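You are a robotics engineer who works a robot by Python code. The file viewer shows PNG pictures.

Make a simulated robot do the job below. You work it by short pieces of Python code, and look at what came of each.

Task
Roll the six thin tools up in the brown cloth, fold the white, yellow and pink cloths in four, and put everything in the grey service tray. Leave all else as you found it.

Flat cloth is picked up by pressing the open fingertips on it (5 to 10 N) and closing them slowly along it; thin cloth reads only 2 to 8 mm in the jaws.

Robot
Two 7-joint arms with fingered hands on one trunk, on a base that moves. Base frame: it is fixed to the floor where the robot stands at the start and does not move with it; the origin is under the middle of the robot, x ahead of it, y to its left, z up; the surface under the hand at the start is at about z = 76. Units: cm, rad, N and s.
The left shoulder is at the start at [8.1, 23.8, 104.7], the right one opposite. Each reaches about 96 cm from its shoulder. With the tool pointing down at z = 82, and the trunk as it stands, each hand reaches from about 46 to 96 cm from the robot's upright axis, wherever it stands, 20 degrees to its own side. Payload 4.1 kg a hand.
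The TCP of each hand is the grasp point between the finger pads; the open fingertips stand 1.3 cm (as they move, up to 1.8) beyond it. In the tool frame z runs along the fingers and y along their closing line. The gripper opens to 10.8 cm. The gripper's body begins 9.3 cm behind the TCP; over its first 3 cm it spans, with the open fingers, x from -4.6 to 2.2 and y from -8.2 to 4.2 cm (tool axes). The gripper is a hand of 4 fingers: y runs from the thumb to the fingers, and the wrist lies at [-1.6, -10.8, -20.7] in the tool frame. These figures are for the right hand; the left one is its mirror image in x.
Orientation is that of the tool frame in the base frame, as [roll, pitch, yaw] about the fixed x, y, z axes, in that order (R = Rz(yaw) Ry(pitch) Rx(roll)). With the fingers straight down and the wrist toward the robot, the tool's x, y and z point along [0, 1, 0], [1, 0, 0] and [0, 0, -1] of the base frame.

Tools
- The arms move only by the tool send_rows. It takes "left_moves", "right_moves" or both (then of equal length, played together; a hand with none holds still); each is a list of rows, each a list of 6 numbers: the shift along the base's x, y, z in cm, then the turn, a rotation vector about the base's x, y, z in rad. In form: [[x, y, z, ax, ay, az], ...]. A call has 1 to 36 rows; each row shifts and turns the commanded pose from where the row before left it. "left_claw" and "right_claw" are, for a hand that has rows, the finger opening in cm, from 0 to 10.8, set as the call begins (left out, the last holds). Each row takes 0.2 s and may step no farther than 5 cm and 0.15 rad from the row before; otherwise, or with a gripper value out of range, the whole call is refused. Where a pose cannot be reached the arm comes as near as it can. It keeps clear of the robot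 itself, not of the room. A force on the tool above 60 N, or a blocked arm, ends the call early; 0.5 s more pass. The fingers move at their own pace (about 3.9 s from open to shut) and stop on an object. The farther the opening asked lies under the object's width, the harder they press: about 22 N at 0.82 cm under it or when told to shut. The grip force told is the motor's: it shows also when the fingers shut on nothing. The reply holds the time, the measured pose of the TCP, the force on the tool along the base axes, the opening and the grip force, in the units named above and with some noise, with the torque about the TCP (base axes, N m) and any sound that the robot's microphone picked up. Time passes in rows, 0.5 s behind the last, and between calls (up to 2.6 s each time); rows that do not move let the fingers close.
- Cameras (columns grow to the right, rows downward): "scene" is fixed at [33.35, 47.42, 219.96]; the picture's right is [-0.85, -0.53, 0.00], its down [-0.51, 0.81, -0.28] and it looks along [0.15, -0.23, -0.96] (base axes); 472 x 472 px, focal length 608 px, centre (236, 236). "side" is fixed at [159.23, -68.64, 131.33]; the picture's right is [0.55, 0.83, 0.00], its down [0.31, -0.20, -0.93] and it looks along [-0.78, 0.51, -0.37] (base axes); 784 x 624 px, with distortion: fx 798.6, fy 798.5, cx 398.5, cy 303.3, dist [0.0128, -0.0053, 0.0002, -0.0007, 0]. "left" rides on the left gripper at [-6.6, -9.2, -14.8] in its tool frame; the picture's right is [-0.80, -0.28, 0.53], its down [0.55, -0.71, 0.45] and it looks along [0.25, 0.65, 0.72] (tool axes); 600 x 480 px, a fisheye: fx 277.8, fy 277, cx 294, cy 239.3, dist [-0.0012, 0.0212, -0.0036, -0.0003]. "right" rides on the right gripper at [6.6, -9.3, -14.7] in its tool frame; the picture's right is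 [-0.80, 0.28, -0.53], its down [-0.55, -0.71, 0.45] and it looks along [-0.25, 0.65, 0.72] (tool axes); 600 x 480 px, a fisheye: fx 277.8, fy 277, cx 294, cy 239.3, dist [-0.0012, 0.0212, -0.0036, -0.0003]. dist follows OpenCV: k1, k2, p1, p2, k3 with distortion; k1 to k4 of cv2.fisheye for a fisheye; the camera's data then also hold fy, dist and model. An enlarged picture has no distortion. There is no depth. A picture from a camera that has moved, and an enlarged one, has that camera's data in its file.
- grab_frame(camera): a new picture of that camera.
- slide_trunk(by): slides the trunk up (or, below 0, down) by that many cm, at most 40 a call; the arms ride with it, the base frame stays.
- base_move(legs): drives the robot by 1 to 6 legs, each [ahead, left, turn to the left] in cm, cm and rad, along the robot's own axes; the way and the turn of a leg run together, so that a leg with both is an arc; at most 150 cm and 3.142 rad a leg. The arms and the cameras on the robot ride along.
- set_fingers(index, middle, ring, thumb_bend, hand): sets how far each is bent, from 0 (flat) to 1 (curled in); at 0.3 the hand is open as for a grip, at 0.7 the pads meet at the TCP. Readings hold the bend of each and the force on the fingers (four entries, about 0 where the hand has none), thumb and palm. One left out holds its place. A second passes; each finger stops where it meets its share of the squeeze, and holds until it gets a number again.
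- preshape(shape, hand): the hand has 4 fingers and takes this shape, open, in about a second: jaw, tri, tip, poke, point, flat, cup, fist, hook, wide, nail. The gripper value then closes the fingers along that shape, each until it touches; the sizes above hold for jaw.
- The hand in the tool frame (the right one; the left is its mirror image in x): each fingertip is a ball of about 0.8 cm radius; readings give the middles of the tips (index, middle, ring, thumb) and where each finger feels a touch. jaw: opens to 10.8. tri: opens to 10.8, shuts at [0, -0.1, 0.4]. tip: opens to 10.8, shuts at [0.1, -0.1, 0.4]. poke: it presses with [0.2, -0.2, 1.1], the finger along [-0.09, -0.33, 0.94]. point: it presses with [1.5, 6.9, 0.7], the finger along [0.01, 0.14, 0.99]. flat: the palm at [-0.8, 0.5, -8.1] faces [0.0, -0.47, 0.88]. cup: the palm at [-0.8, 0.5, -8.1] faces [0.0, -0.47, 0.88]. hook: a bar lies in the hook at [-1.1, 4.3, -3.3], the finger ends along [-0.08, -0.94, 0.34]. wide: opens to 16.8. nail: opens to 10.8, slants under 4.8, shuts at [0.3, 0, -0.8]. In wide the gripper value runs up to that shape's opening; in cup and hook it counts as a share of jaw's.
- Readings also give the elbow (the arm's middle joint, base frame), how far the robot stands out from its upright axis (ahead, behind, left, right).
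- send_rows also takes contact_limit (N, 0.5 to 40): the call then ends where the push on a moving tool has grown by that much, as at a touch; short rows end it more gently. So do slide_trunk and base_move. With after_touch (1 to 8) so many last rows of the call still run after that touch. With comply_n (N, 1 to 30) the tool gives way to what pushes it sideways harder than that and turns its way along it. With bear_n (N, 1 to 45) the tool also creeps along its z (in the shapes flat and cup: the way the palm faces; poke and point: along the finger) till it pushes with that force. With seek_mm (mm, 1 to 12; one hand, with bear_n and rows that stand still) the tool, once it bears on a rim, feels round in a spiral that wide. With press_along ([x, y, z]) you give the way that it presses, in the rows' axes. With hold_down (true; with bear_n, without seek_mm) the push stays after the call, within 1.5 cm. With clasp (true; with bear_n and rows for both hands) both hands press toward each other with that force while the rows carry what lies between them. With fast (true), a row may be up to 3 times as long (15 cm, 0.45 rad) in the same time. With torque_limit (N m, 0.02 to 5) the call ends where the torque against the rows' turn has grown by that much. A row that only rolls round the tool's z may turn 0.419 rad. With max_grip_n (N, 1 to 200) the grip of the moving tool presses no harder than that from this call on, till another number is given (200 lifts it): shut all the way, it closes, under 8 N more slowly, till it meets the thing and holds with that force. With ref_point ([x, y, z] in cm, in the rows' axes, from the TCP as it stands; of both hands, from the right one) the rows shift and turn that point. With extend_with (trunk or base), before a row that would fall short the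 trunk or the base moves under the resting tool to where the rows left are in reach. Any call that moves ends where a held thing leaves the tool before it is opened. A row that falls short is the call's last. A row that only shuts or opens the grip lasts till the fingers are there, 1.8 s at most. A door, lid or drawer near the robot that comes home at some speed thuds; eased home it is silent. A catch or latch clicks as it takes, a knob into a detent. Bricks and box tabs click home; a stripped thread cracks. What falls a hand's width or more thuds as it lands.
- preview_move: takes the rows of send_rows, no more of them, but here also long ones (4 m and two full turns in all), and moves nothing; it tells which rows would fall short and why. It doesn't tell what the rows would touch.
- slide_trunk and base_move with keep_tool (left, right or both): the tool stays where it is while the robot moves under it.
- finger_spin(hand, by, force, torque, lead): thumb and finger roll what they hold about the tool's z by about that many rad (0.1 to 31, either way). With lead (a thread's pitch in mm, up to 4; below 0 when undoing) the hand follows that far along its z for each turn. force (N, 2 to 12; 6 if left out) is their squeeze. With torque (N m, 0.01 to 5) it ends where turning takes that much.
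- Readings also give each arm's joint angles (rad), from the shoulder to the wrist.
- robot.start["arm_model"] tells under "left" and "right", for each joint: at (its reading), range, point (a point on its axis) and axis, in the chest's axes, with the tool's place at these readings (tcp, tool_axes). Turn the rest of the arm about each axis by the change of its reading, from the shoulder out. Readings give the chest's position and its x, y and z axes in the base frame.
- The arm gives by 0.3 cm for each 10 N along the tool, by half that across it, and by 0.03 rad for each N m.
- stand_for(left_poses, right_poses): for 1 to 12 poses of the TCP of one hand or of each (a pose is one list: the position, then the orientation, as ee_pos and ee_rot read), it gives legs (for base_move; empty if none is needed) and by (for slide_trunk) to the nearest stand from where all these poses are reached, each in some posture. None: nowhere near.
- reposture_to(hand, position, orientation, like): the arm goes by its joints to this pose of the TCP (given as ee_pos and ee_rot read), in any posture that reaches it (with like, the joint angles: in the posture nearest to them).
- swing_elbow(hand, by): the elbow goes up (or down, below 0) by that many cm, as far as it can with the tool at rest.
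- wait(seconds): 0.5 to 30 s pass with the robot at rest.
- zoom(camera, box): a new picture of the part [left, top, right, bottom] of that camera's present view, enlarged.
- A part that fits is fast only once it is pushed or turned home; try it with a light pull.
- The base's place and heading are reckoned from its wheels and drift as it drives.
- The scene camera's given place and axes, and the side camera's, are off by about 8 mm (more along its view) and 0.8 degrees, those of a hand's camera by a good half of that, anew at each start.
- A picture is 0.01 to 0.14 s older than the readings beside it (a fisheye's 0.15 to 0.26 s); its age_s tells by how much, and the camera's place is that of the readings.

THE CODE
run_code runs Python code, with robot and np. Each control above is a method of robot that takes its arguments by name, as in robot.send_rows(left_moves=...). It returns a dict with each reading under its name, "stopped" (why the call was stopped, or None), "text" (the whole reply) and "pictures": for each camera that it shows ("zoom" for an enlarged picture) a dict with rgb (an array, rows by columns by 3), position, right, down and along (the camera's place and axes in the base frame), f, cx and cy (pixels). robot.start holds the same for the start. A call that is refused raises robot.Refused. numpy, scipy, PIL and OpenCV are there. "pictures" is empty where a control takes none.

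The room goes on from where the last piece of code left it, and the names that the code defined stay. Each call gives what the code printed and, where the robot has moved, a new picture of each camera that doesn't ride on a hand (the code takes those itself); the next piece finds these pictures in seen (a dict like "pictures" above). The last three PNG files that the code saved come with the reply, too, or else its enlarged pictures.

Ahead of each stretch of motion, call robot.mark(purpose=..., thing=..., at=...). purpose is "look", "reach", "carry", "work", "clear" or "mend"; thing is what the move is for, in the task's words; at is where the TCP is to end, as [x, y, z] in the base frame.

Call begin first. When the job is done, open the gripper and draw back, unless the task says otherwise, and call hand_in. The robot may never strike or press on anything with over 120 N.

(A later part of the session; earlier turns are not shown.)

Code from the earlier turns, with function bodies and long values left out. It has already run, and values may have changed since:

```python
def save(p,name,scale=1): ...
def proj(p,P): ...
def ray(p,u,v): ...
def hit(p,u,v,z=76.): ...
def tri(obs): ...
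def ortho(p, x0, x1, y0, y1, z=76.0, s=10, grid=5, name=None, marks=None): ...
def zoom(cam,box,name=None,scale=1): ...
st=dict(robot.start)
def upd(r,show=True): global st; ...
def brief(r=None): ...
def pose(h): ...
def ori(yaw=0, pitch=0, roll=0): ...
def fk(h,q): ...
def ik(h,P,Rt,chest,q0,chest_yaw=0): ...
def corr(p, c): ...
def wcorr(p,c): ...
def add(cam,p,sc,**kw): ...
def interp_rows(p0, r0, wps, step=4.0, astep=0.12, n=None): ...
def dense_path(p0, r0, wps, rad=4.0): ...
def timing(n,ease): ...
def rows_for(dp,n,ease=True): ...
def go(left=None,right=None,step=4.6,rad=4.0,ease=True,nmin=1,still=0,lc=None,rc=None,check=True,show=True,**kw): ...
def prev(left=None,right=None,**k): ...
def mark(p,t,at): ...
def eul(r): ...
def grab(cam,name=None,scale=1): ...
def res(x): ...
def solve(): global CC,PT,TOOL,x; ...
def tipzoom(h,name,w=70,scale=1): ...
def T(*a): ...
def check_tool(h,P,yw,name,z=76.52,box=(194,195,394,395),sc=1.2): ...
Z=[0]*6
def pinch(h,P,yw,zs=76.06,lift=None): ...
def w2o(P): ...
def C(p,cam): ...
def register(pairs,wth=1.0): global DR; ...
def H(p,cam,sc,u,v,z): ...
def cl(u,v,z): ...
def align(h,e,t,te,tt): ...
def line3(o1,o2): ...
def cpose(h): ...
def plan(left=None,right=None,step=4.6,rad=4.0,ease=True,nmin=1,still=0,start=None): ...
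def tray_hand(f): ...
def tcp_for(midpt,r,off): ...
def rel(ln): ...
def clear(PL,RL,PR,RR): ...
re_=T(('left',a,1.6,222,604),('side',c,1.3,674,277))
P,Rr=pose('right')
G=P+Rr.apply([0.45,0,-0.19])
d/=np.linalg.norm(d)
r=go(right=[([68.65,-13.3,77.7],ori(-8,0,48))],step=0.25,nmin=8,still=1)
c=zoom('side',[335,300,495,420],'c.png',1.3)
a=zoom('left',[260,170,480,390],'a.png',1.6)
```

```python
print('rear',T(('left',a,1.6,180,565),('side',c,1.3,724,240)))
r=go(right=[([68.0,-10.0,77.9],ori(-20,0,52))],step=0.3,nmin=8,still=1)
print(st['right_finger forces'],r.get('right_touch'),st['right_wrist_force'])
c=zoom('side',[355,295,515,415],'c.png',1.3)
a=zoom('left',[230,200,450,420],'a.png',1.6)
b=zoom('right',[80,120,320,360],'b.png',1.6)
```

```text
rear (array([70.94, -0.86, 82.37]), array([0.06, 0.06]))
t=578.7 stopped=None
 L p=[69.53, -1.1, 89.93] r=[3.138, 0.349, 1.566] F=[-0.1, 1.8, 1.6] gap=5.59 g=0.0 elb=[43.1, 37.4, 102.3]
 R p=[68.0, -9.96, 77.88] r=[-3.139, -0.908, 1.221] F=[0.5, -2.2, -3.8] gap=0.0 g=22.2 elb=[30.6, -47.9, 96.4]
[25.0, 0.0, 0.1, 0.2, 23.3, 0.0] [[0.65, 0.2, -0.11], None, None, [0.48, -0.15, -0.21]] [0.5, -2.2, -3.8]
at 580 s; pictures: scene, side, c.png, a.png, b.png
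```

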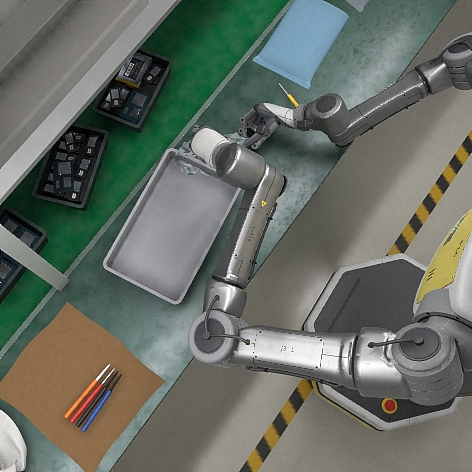

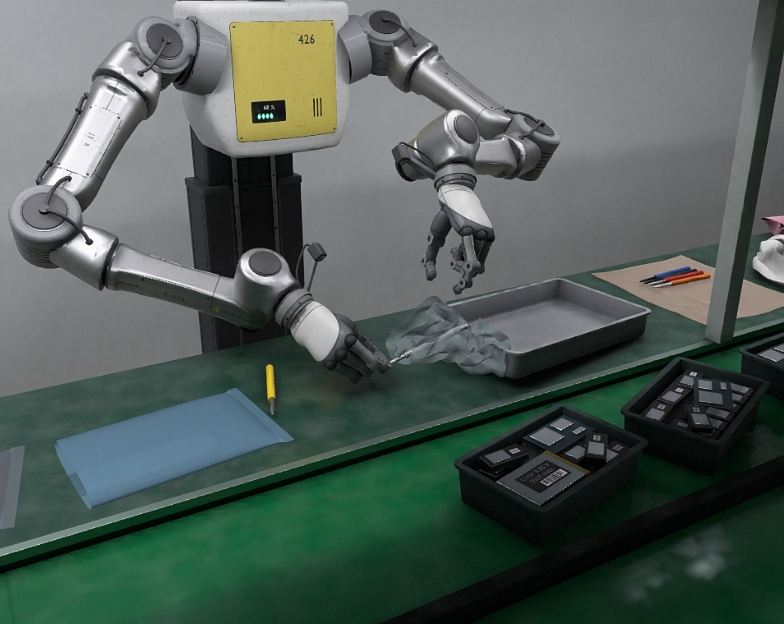

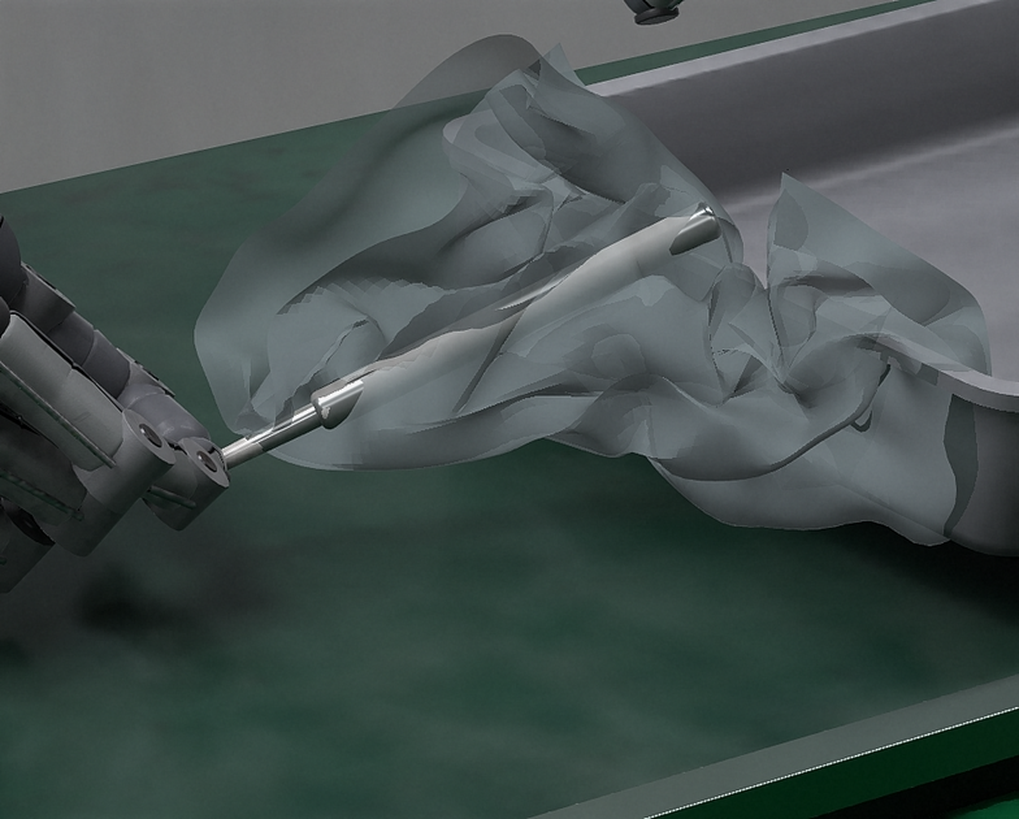

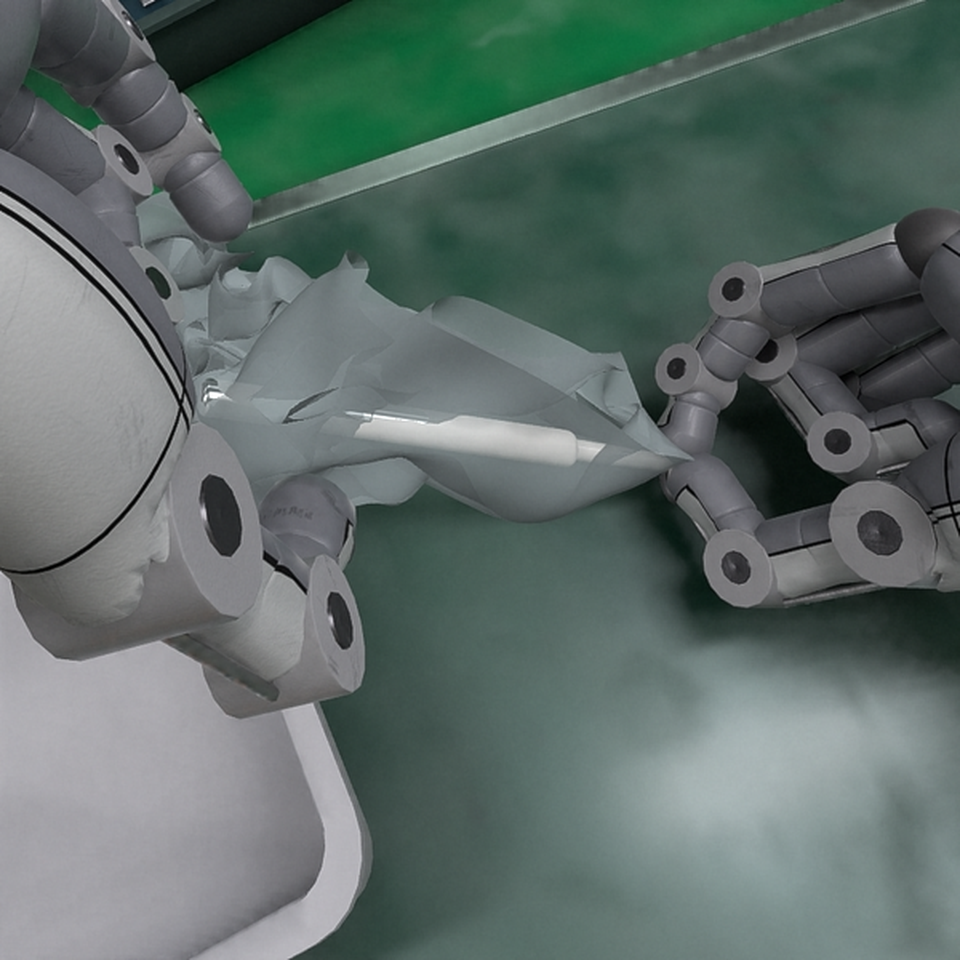

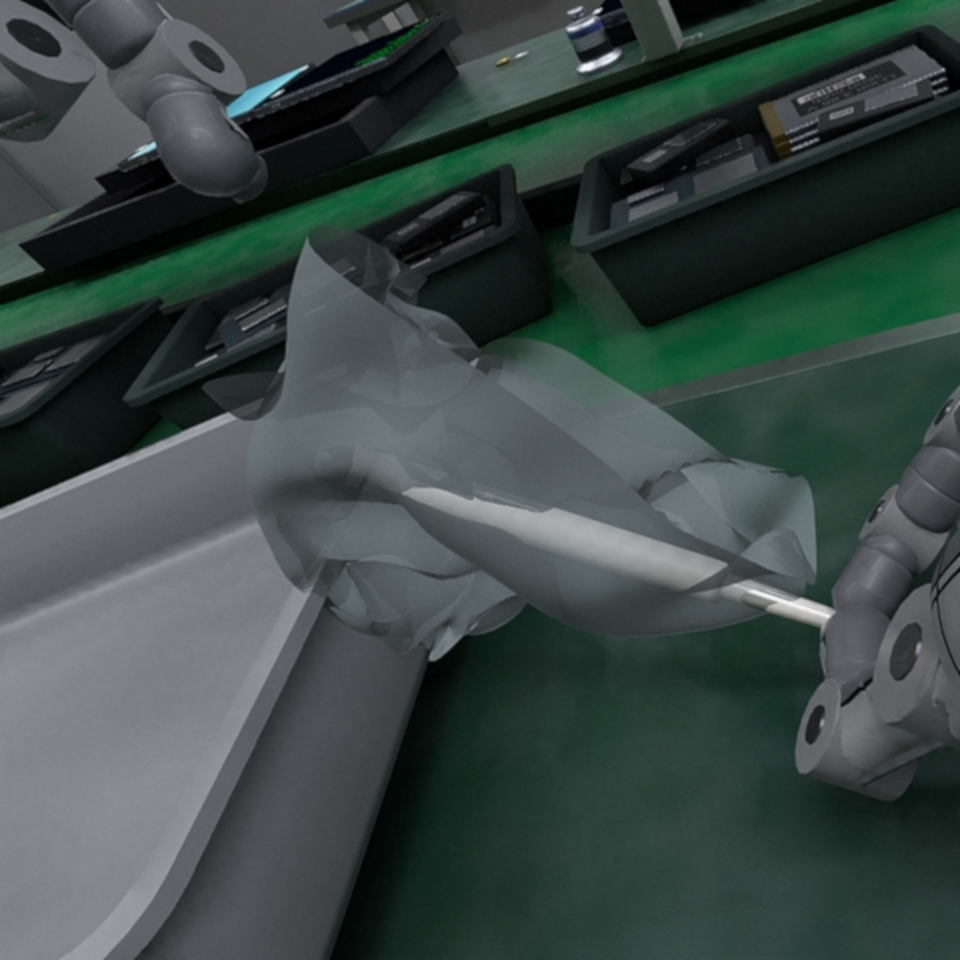

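```python
print('rear',T(('left',a,1.6,205,390),('side',c,1.3,713,220)))
r=go(left=[([75,12,86],ori(-10,0,-25))],step=2.5,lc=2.4,still=2)
a=zoom('left',[280,170,480,370],'a.png',1.6)
sc=zoom('scene',[170,110,260,200],'d.png',2)
c=zoom('side',[420,305,510,372],'c.png',1.3)
```

```text
rear (array([72.49,  1.39, 83.76]), array([0.02, 0.02]))
t=582.6 stopped=None
 L p=[75.01, 12.08, 86.06] r=[-3.138, 0.442, 1.407] F=[-1.5, 0.0, 0.6] gap=2.26 g=0.1 elb=[39.3, 46.0, 104.7]
 R p=[68.01, -9.9, 77.9] r=[3.142, -0.908, 1.224] F=[0.6, -1.8, -3.8] gap=0.0 g=22.2 elb=[30.6, -47.9, 96.4]
at 584 s; pictures: scene, side, a.png, d.png, c.png
```

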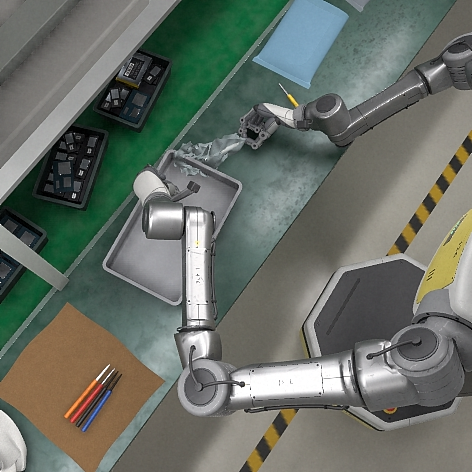

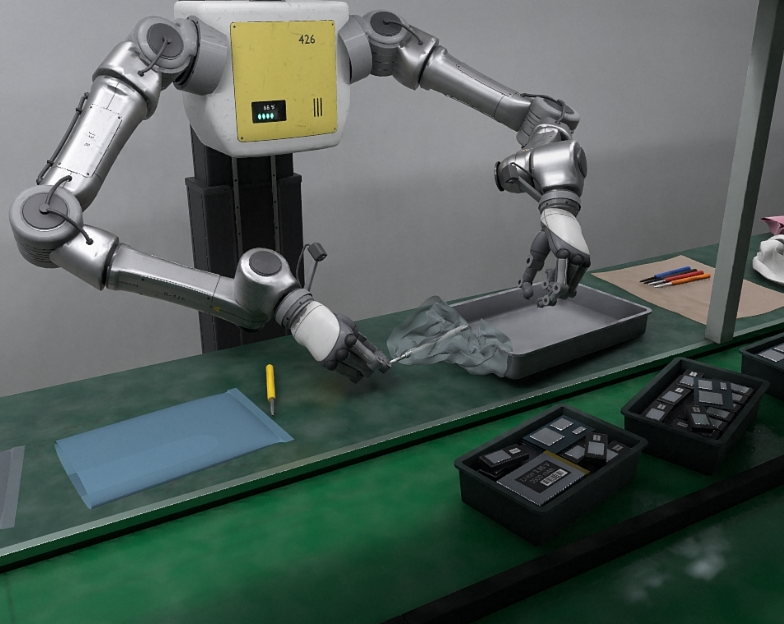

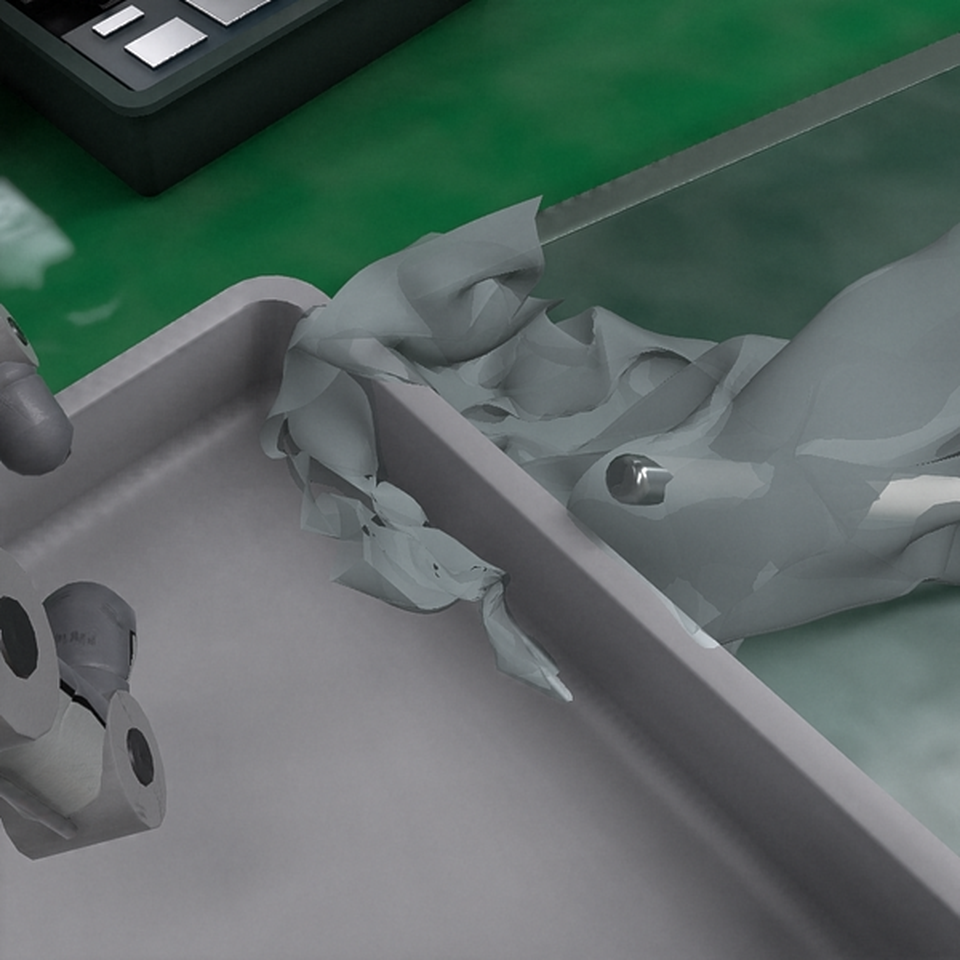

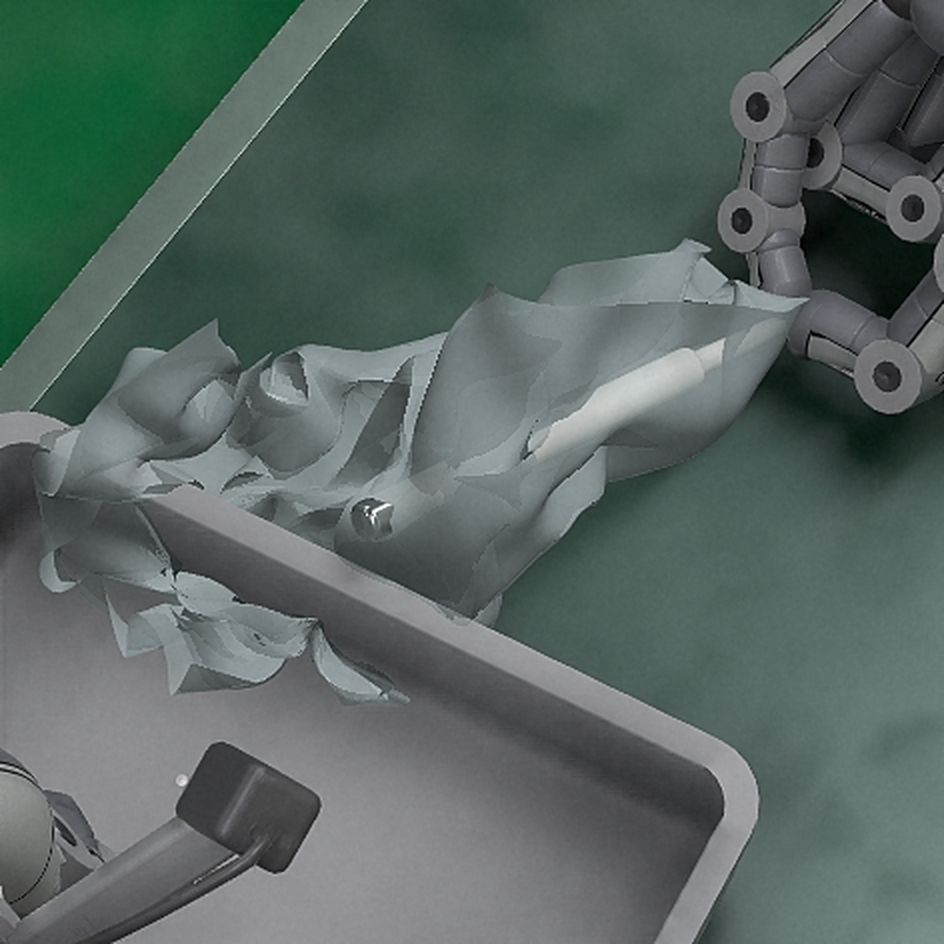

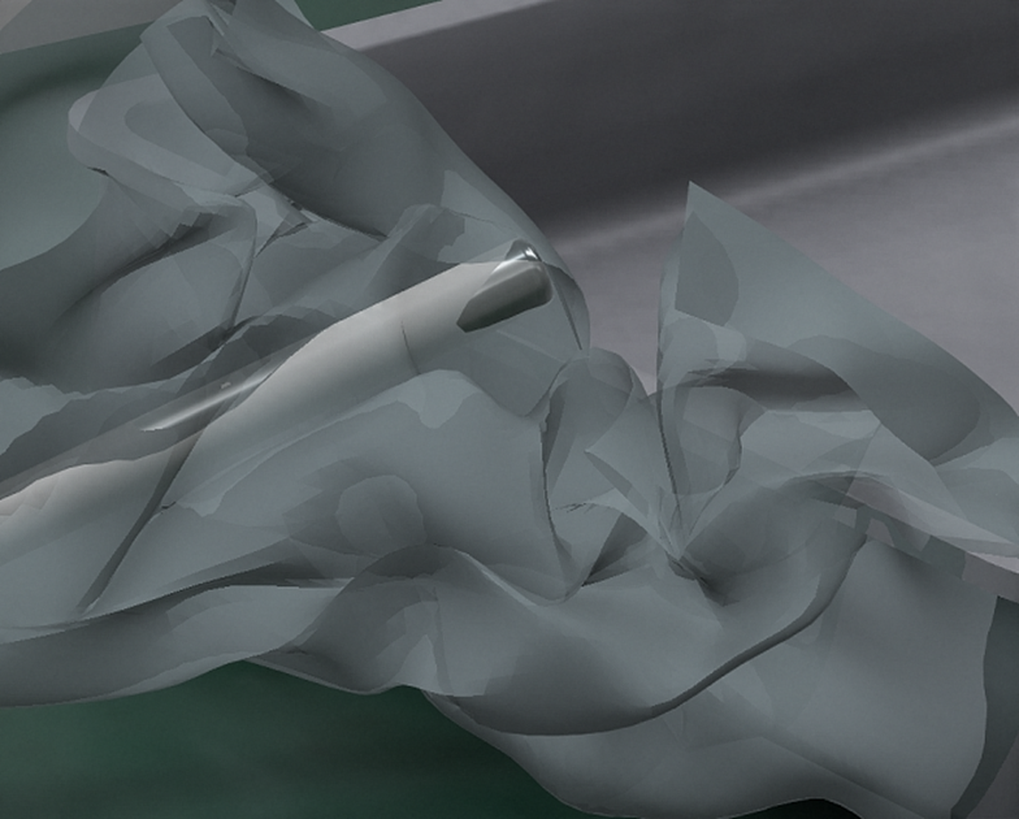

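```python
print('top',T(('scene',sc,2,490,285),('side',c,1.3,300,-20)))
mark('mend','silver tool',[70.3,-1.5,84.8])
r=go(left=[([72,3,90],ori(-10,0,-25)),([70.2,-1.0,88.5],ori(-10,0,-25)),([70.2,-1.6,84.8],ori(-10,0,-25))],step=1.3,rad=2,lc=6.2,still=1)
a=zoom('left',[200,170,460,430],'a.png',1.6)
c=zoom('side',[375,275,535,395],'c.png',1.3)
b=zoom('right',[80,100,320,340],'b.png',1.6)
```

```text
top (array([71.73, -2.42, 88.35]), array([0.37, 0.37]))
t=587.6 stopped=None
 L p=[70.26, -1.67, 84.79] r=[3.14, 0.435, 1.389] F=[0.1, 0.9, 3.0] gap=6.18 g=0.0 elb=[41.4, 38.2, 100.2]
 R p=[68.01, -9.94, 77.89] r=[3.142, -0.908, 1.225] F=[0.6, -1.6, -3.6] gap=0.0 g=22.1 elb=[30.6, -47.8, 96.4]
at 589 s; pictures: scene, side, a.png, c.png, b.png
```

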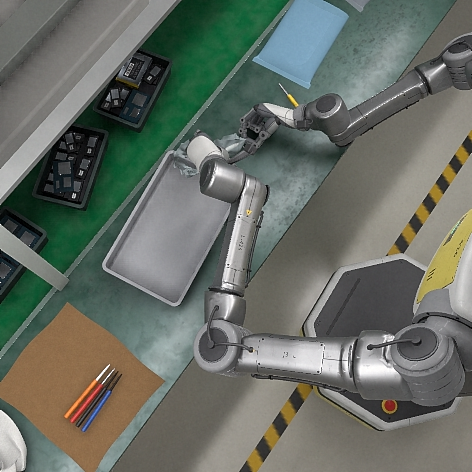

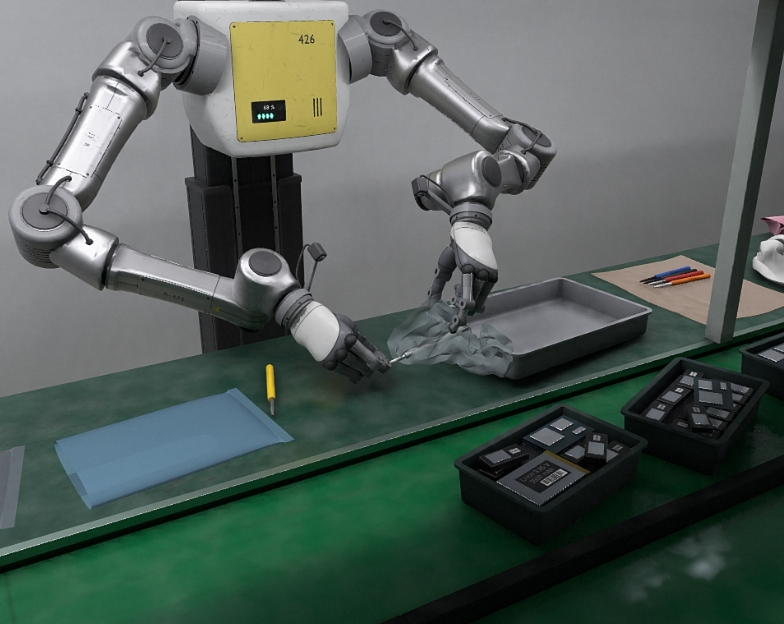

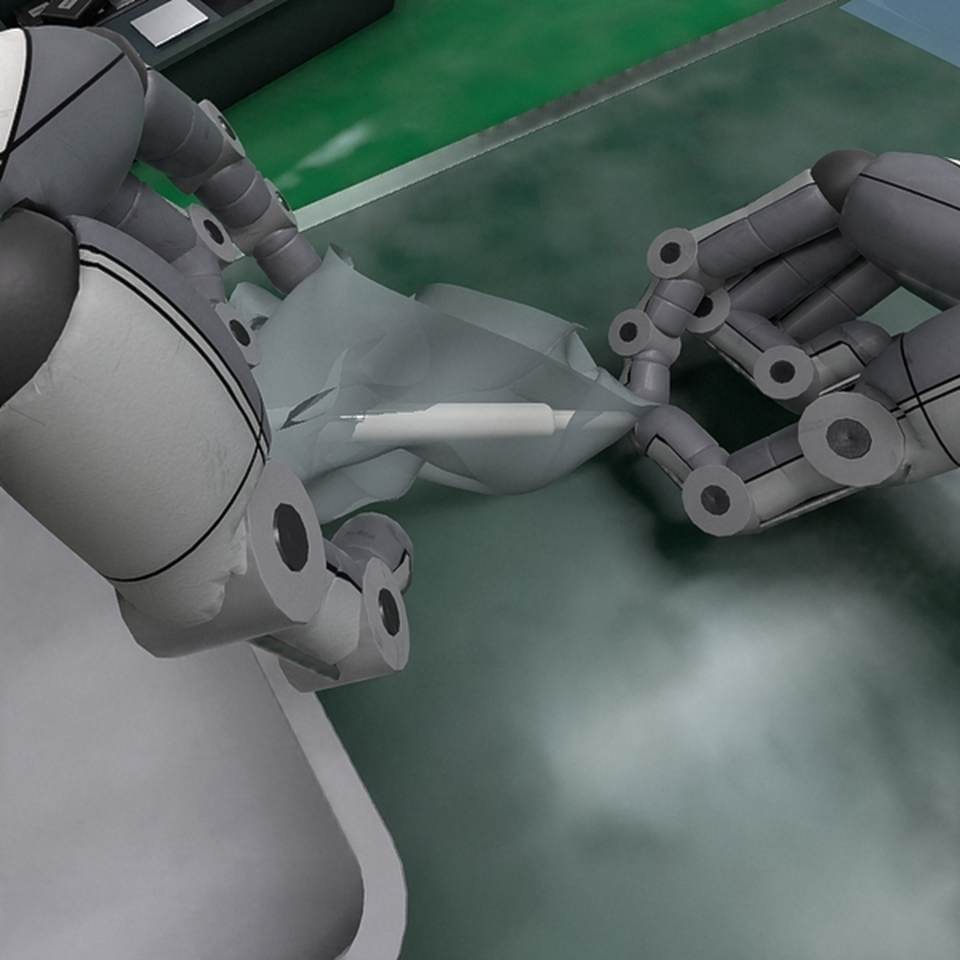

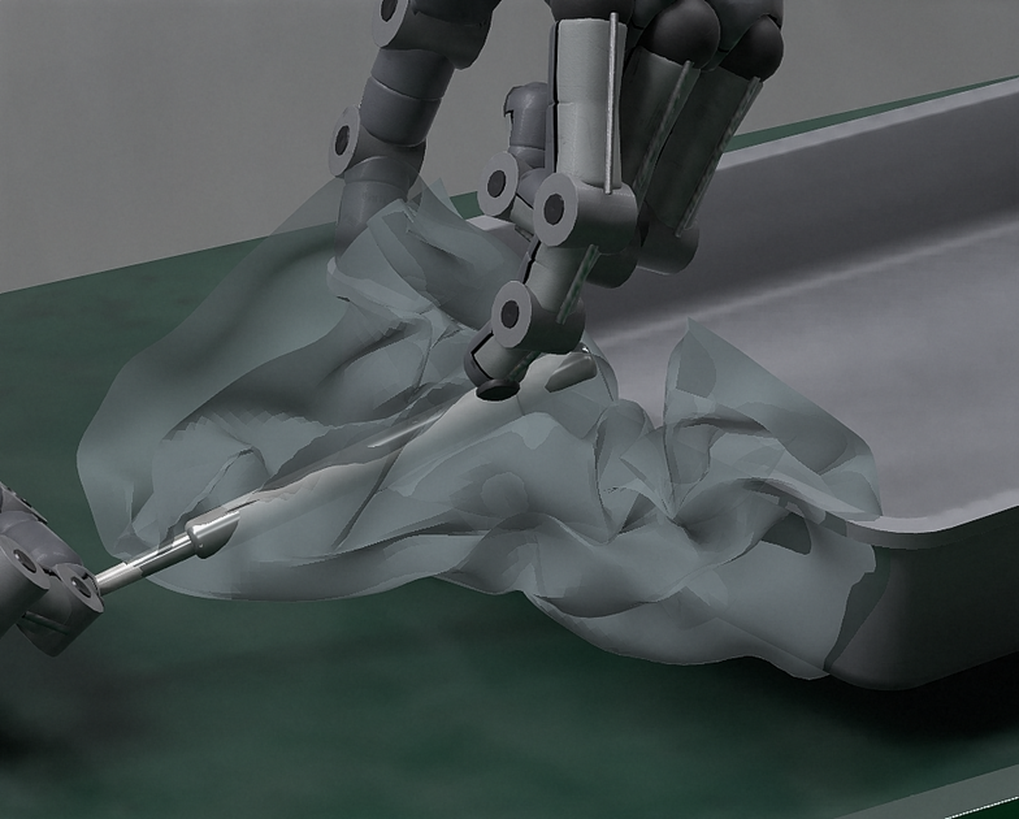

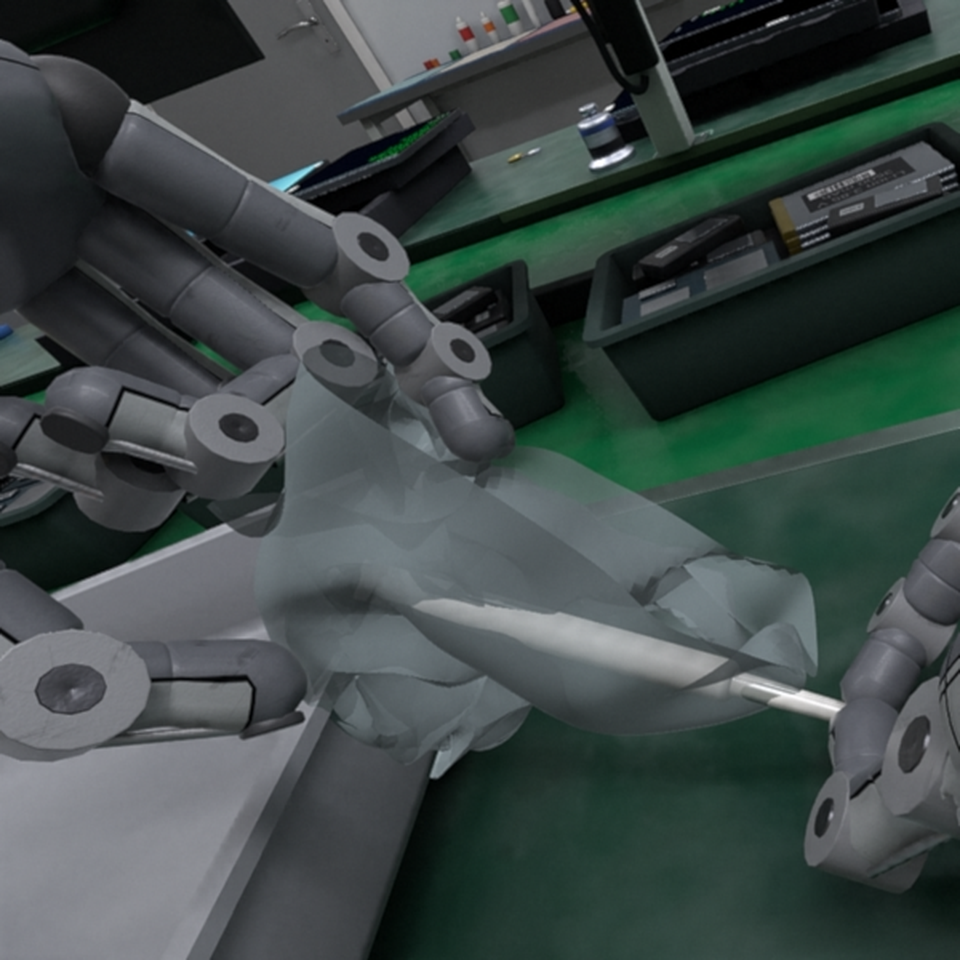

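```python
r=robot.send_rows(left_moves=[[-0.1,0,0.05,0,0,0]]*8+[Z]*6,left_claw=0,max_grip_n=14); upd(r)
PL,RL=cpose('left'); PR,RR=cpose('right')
r=go(left=[(PL+[-3.2,0.3,-0.3],None)],right=[(PR+[-0.2,-0.6,-0.1],None)],step=0.4,still=1,max_grip_n=25)
print(st['right_finger forces'],r.get('right_touch'),st['left_finger forces'])
a=zoom('left',[200,150,460,410],'a.png',1.6)
c=zoom('side',[375,275,535,395],'c.png',1.3)
sc=zoom('scene',[170,110,260,200],'d.png',2)
```

```text
t=594.5 stopped=None
 L p=[69.43, -1.61, 85.21] r=[3.14, 0.435, 1.389] F=[0.4, 0.3, 0.0] gap=0.05 g=14.1 elb=[41.3, 38.7, 100.5]
 R p=[68.0, -9.93, 77.9] r=[3.142, -0.908, 1.225] F=[0.4, -1.2, -3.4] gap=0.0 g=22.2 elb=[30.5, -47.8, 96.4]
t=597.3 stopped=None
 L p=[66.21, -1.37, 84.95] r=[3.14, 0.435, 1.387] F=[0.1, -0.2, 0.0] gap=0.0 g=22.1 elb=[39.8, 39.9, 99.2]
 R p=[67.79, -10.5, 77.84] r=[3.139, -0.908, 1.229] F=[-0.1, 0.0, -3.3] gap=0.0 g=22.3 elb=[30.1, -48.2, 96.5]
[20.7, 0.0, 0.0, 0.1, 24.1, 0.1] [[0.27, -0.04, -0.41], None, None, [0.54, -0.48, -0.01]] [0.1, 0.1, 0.1, 0.0, 0.1, 0.1]
at 598 s; pictures: scene, side, a.png, c.png, d.png
```

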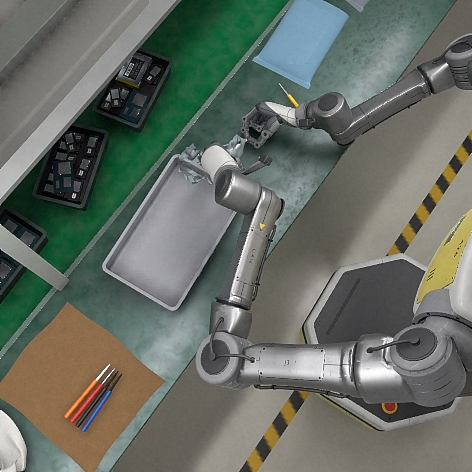

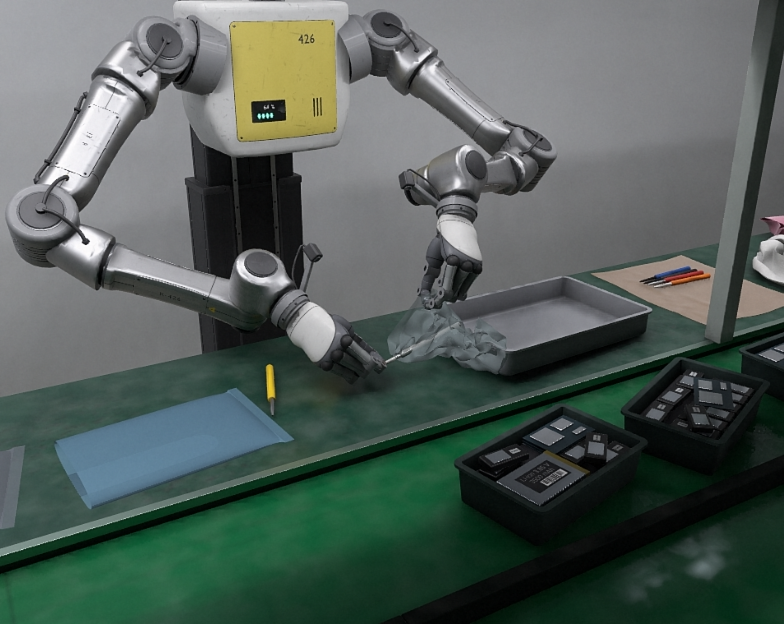

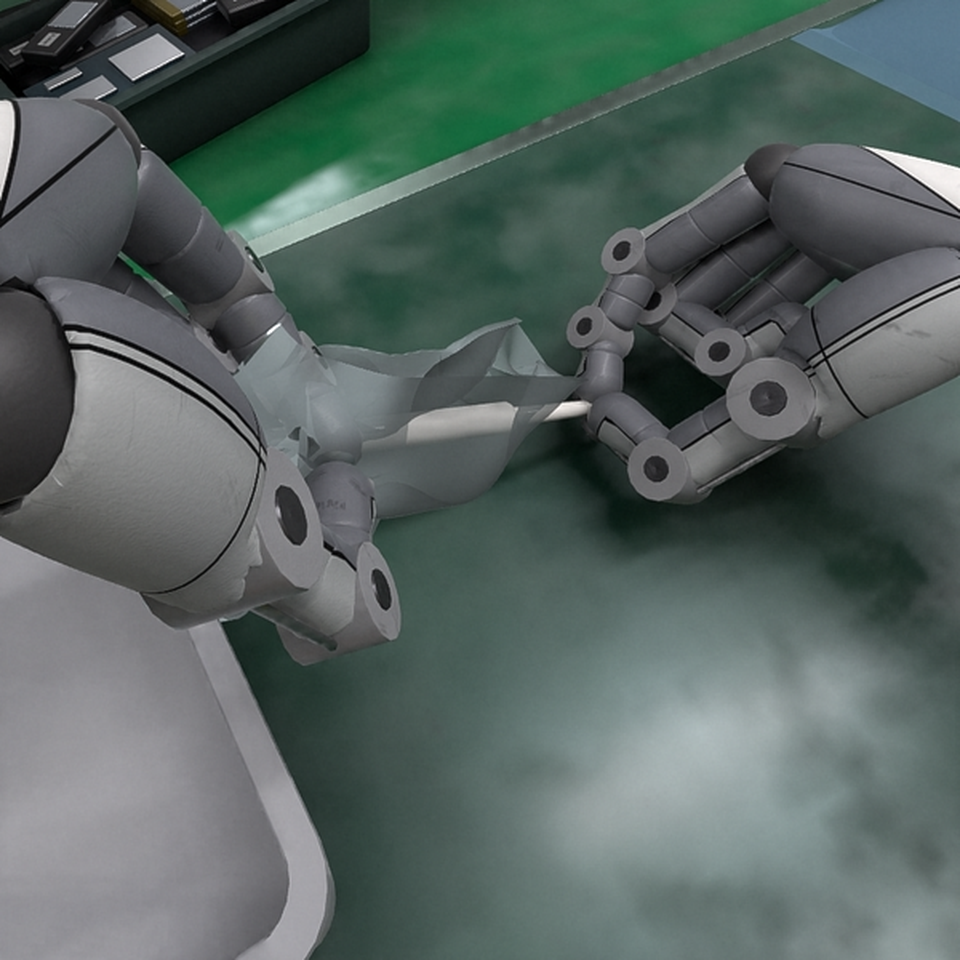

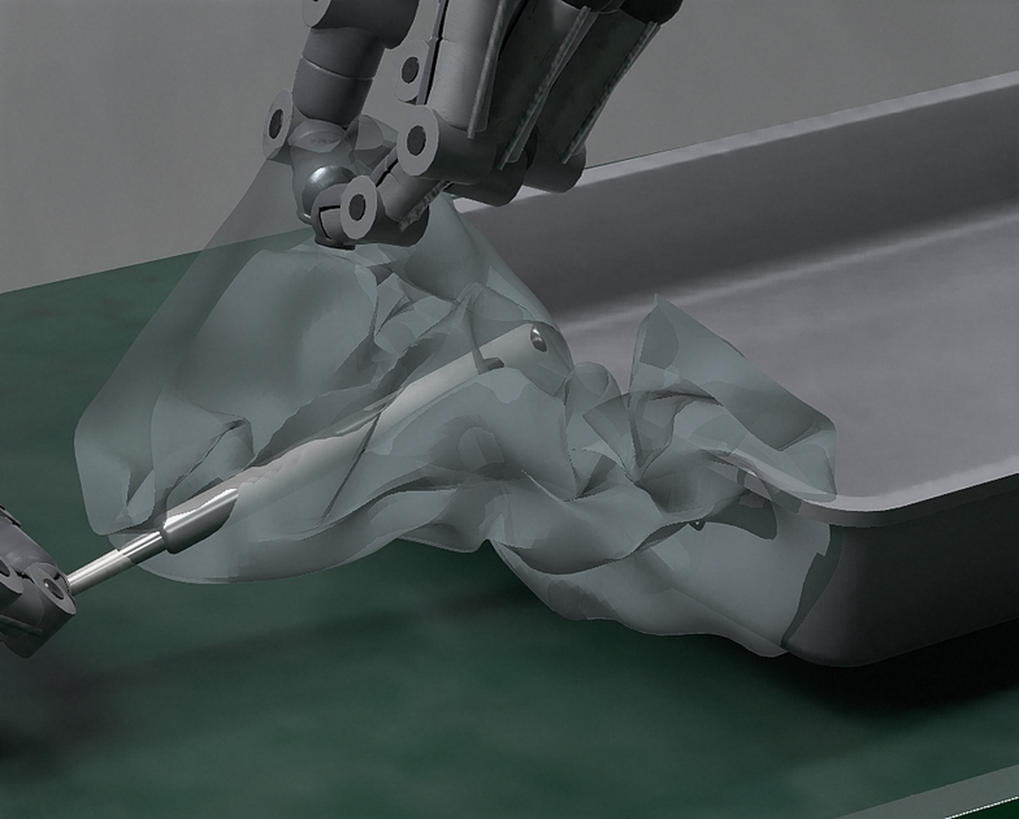

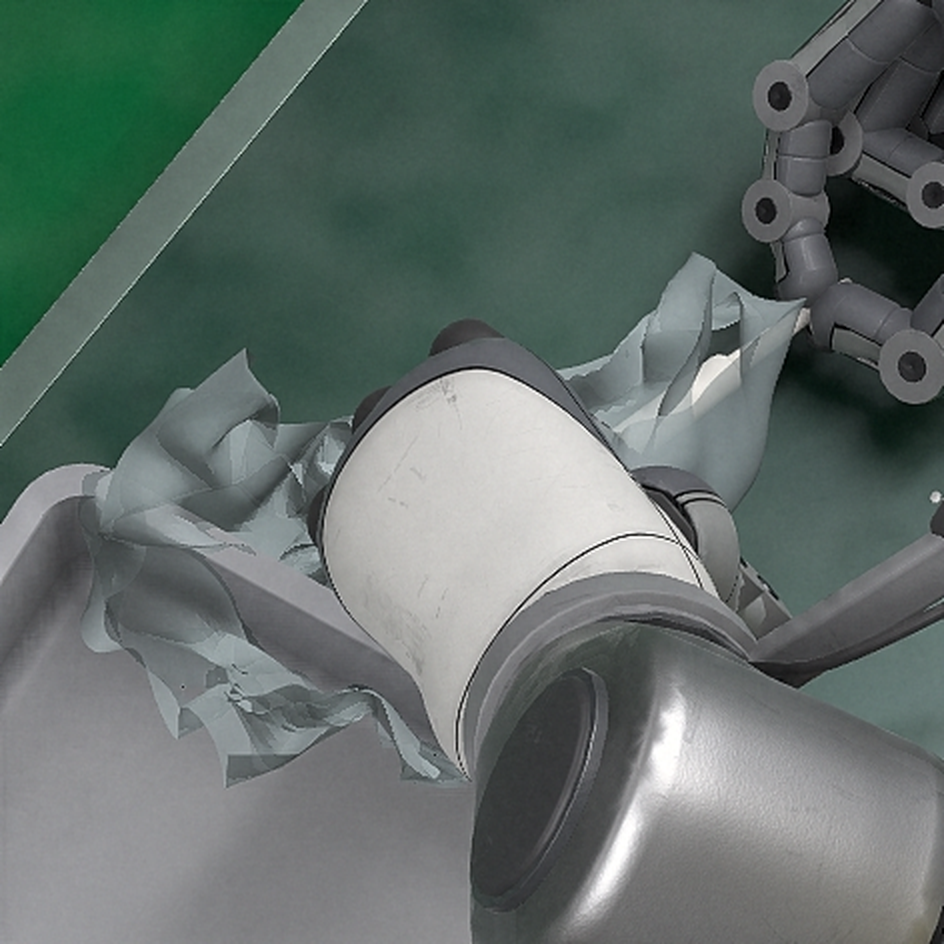

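```python
pl=grab('left','l.png',1.6); pr=grab('right','r.png',1.6); ps=grab('side','s.png',1.3)
print(pose('left')); print(pose('right'))
import inspect
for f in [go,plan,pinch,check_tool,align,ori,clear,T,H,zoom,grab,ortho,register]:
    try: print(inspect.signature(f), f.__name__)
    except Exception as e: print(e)
```

```text
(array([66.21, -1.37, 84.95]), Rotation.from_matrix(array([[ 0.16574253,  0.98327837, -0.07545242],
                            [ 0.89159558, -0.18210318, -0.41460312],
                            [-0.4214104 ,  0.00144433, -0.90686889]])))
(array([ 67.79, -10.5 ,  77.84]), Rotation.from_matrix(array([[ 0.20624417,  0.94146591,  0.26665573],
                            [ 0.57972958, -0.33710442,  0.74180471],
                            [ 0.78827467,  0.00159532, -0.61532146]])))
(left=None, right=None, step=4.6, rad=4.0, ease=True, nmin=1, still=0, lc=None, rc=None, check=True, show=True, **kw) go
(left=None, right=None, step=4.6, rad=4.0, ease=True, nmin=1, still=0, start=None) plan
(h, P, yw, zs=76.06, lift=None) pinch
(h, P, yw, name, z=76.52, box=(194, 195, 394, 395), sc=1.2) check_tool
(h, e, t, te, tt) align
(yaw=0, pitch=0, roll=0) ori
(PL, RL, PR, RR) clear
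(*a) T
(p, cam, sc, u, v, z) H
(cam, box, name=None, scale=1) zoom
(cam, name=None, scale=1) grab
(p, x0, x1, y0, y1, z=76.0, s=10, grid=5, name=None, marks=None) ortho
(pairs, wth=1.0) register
at 602 s; pictures: l.png, r.png, s.png
```

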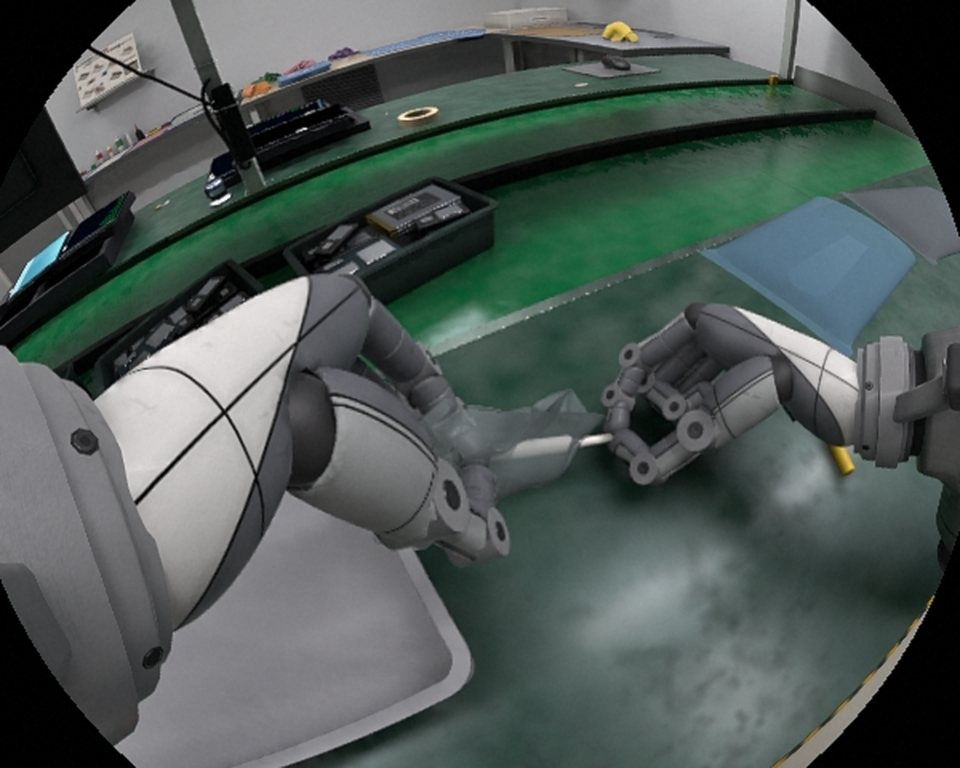

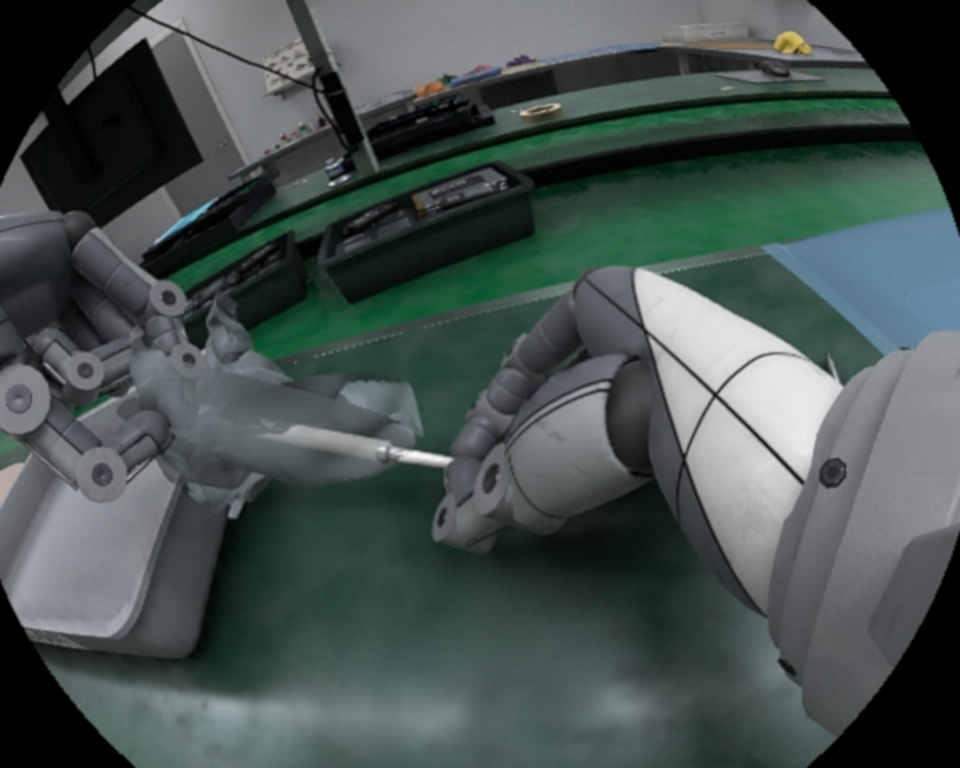

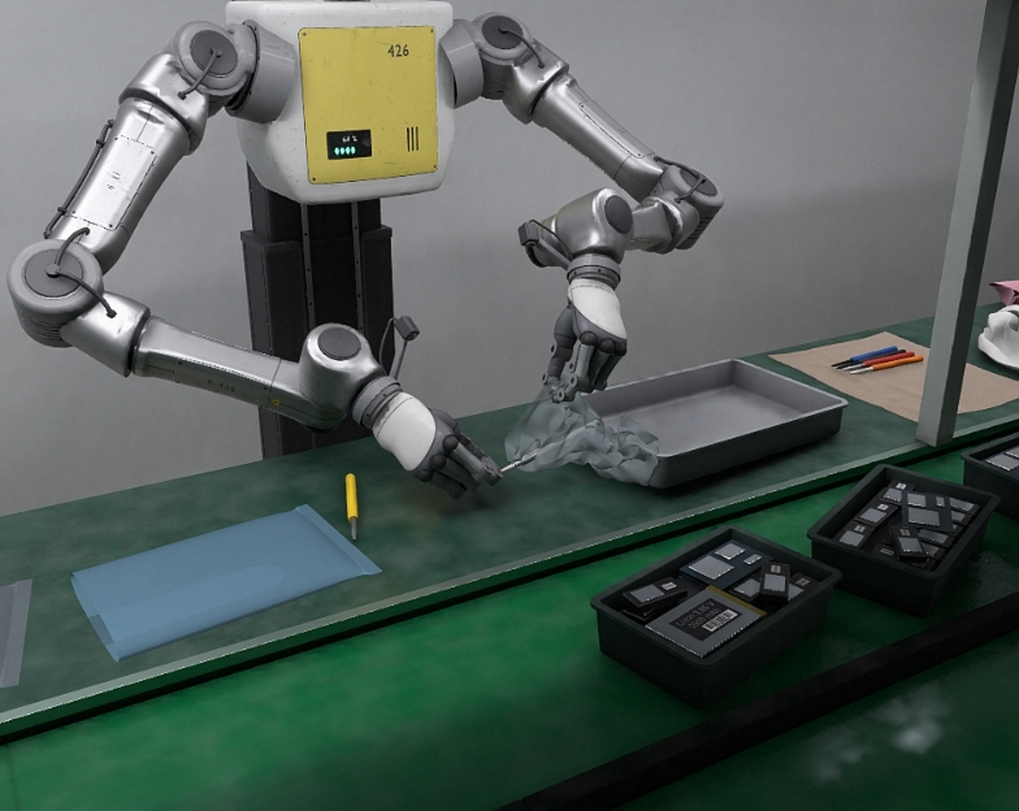

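```python
zr=zoom('right',[60,170,300,350],'zr.png',1.6); zl=zoom('left',[250,210,410,340],'zl.png',1.6); zs=zoom('side',[360,270,520,390],'zs.png',1.3)
```

```text
at 605 s; pictures: zr.png, zl.png, zs.png
```

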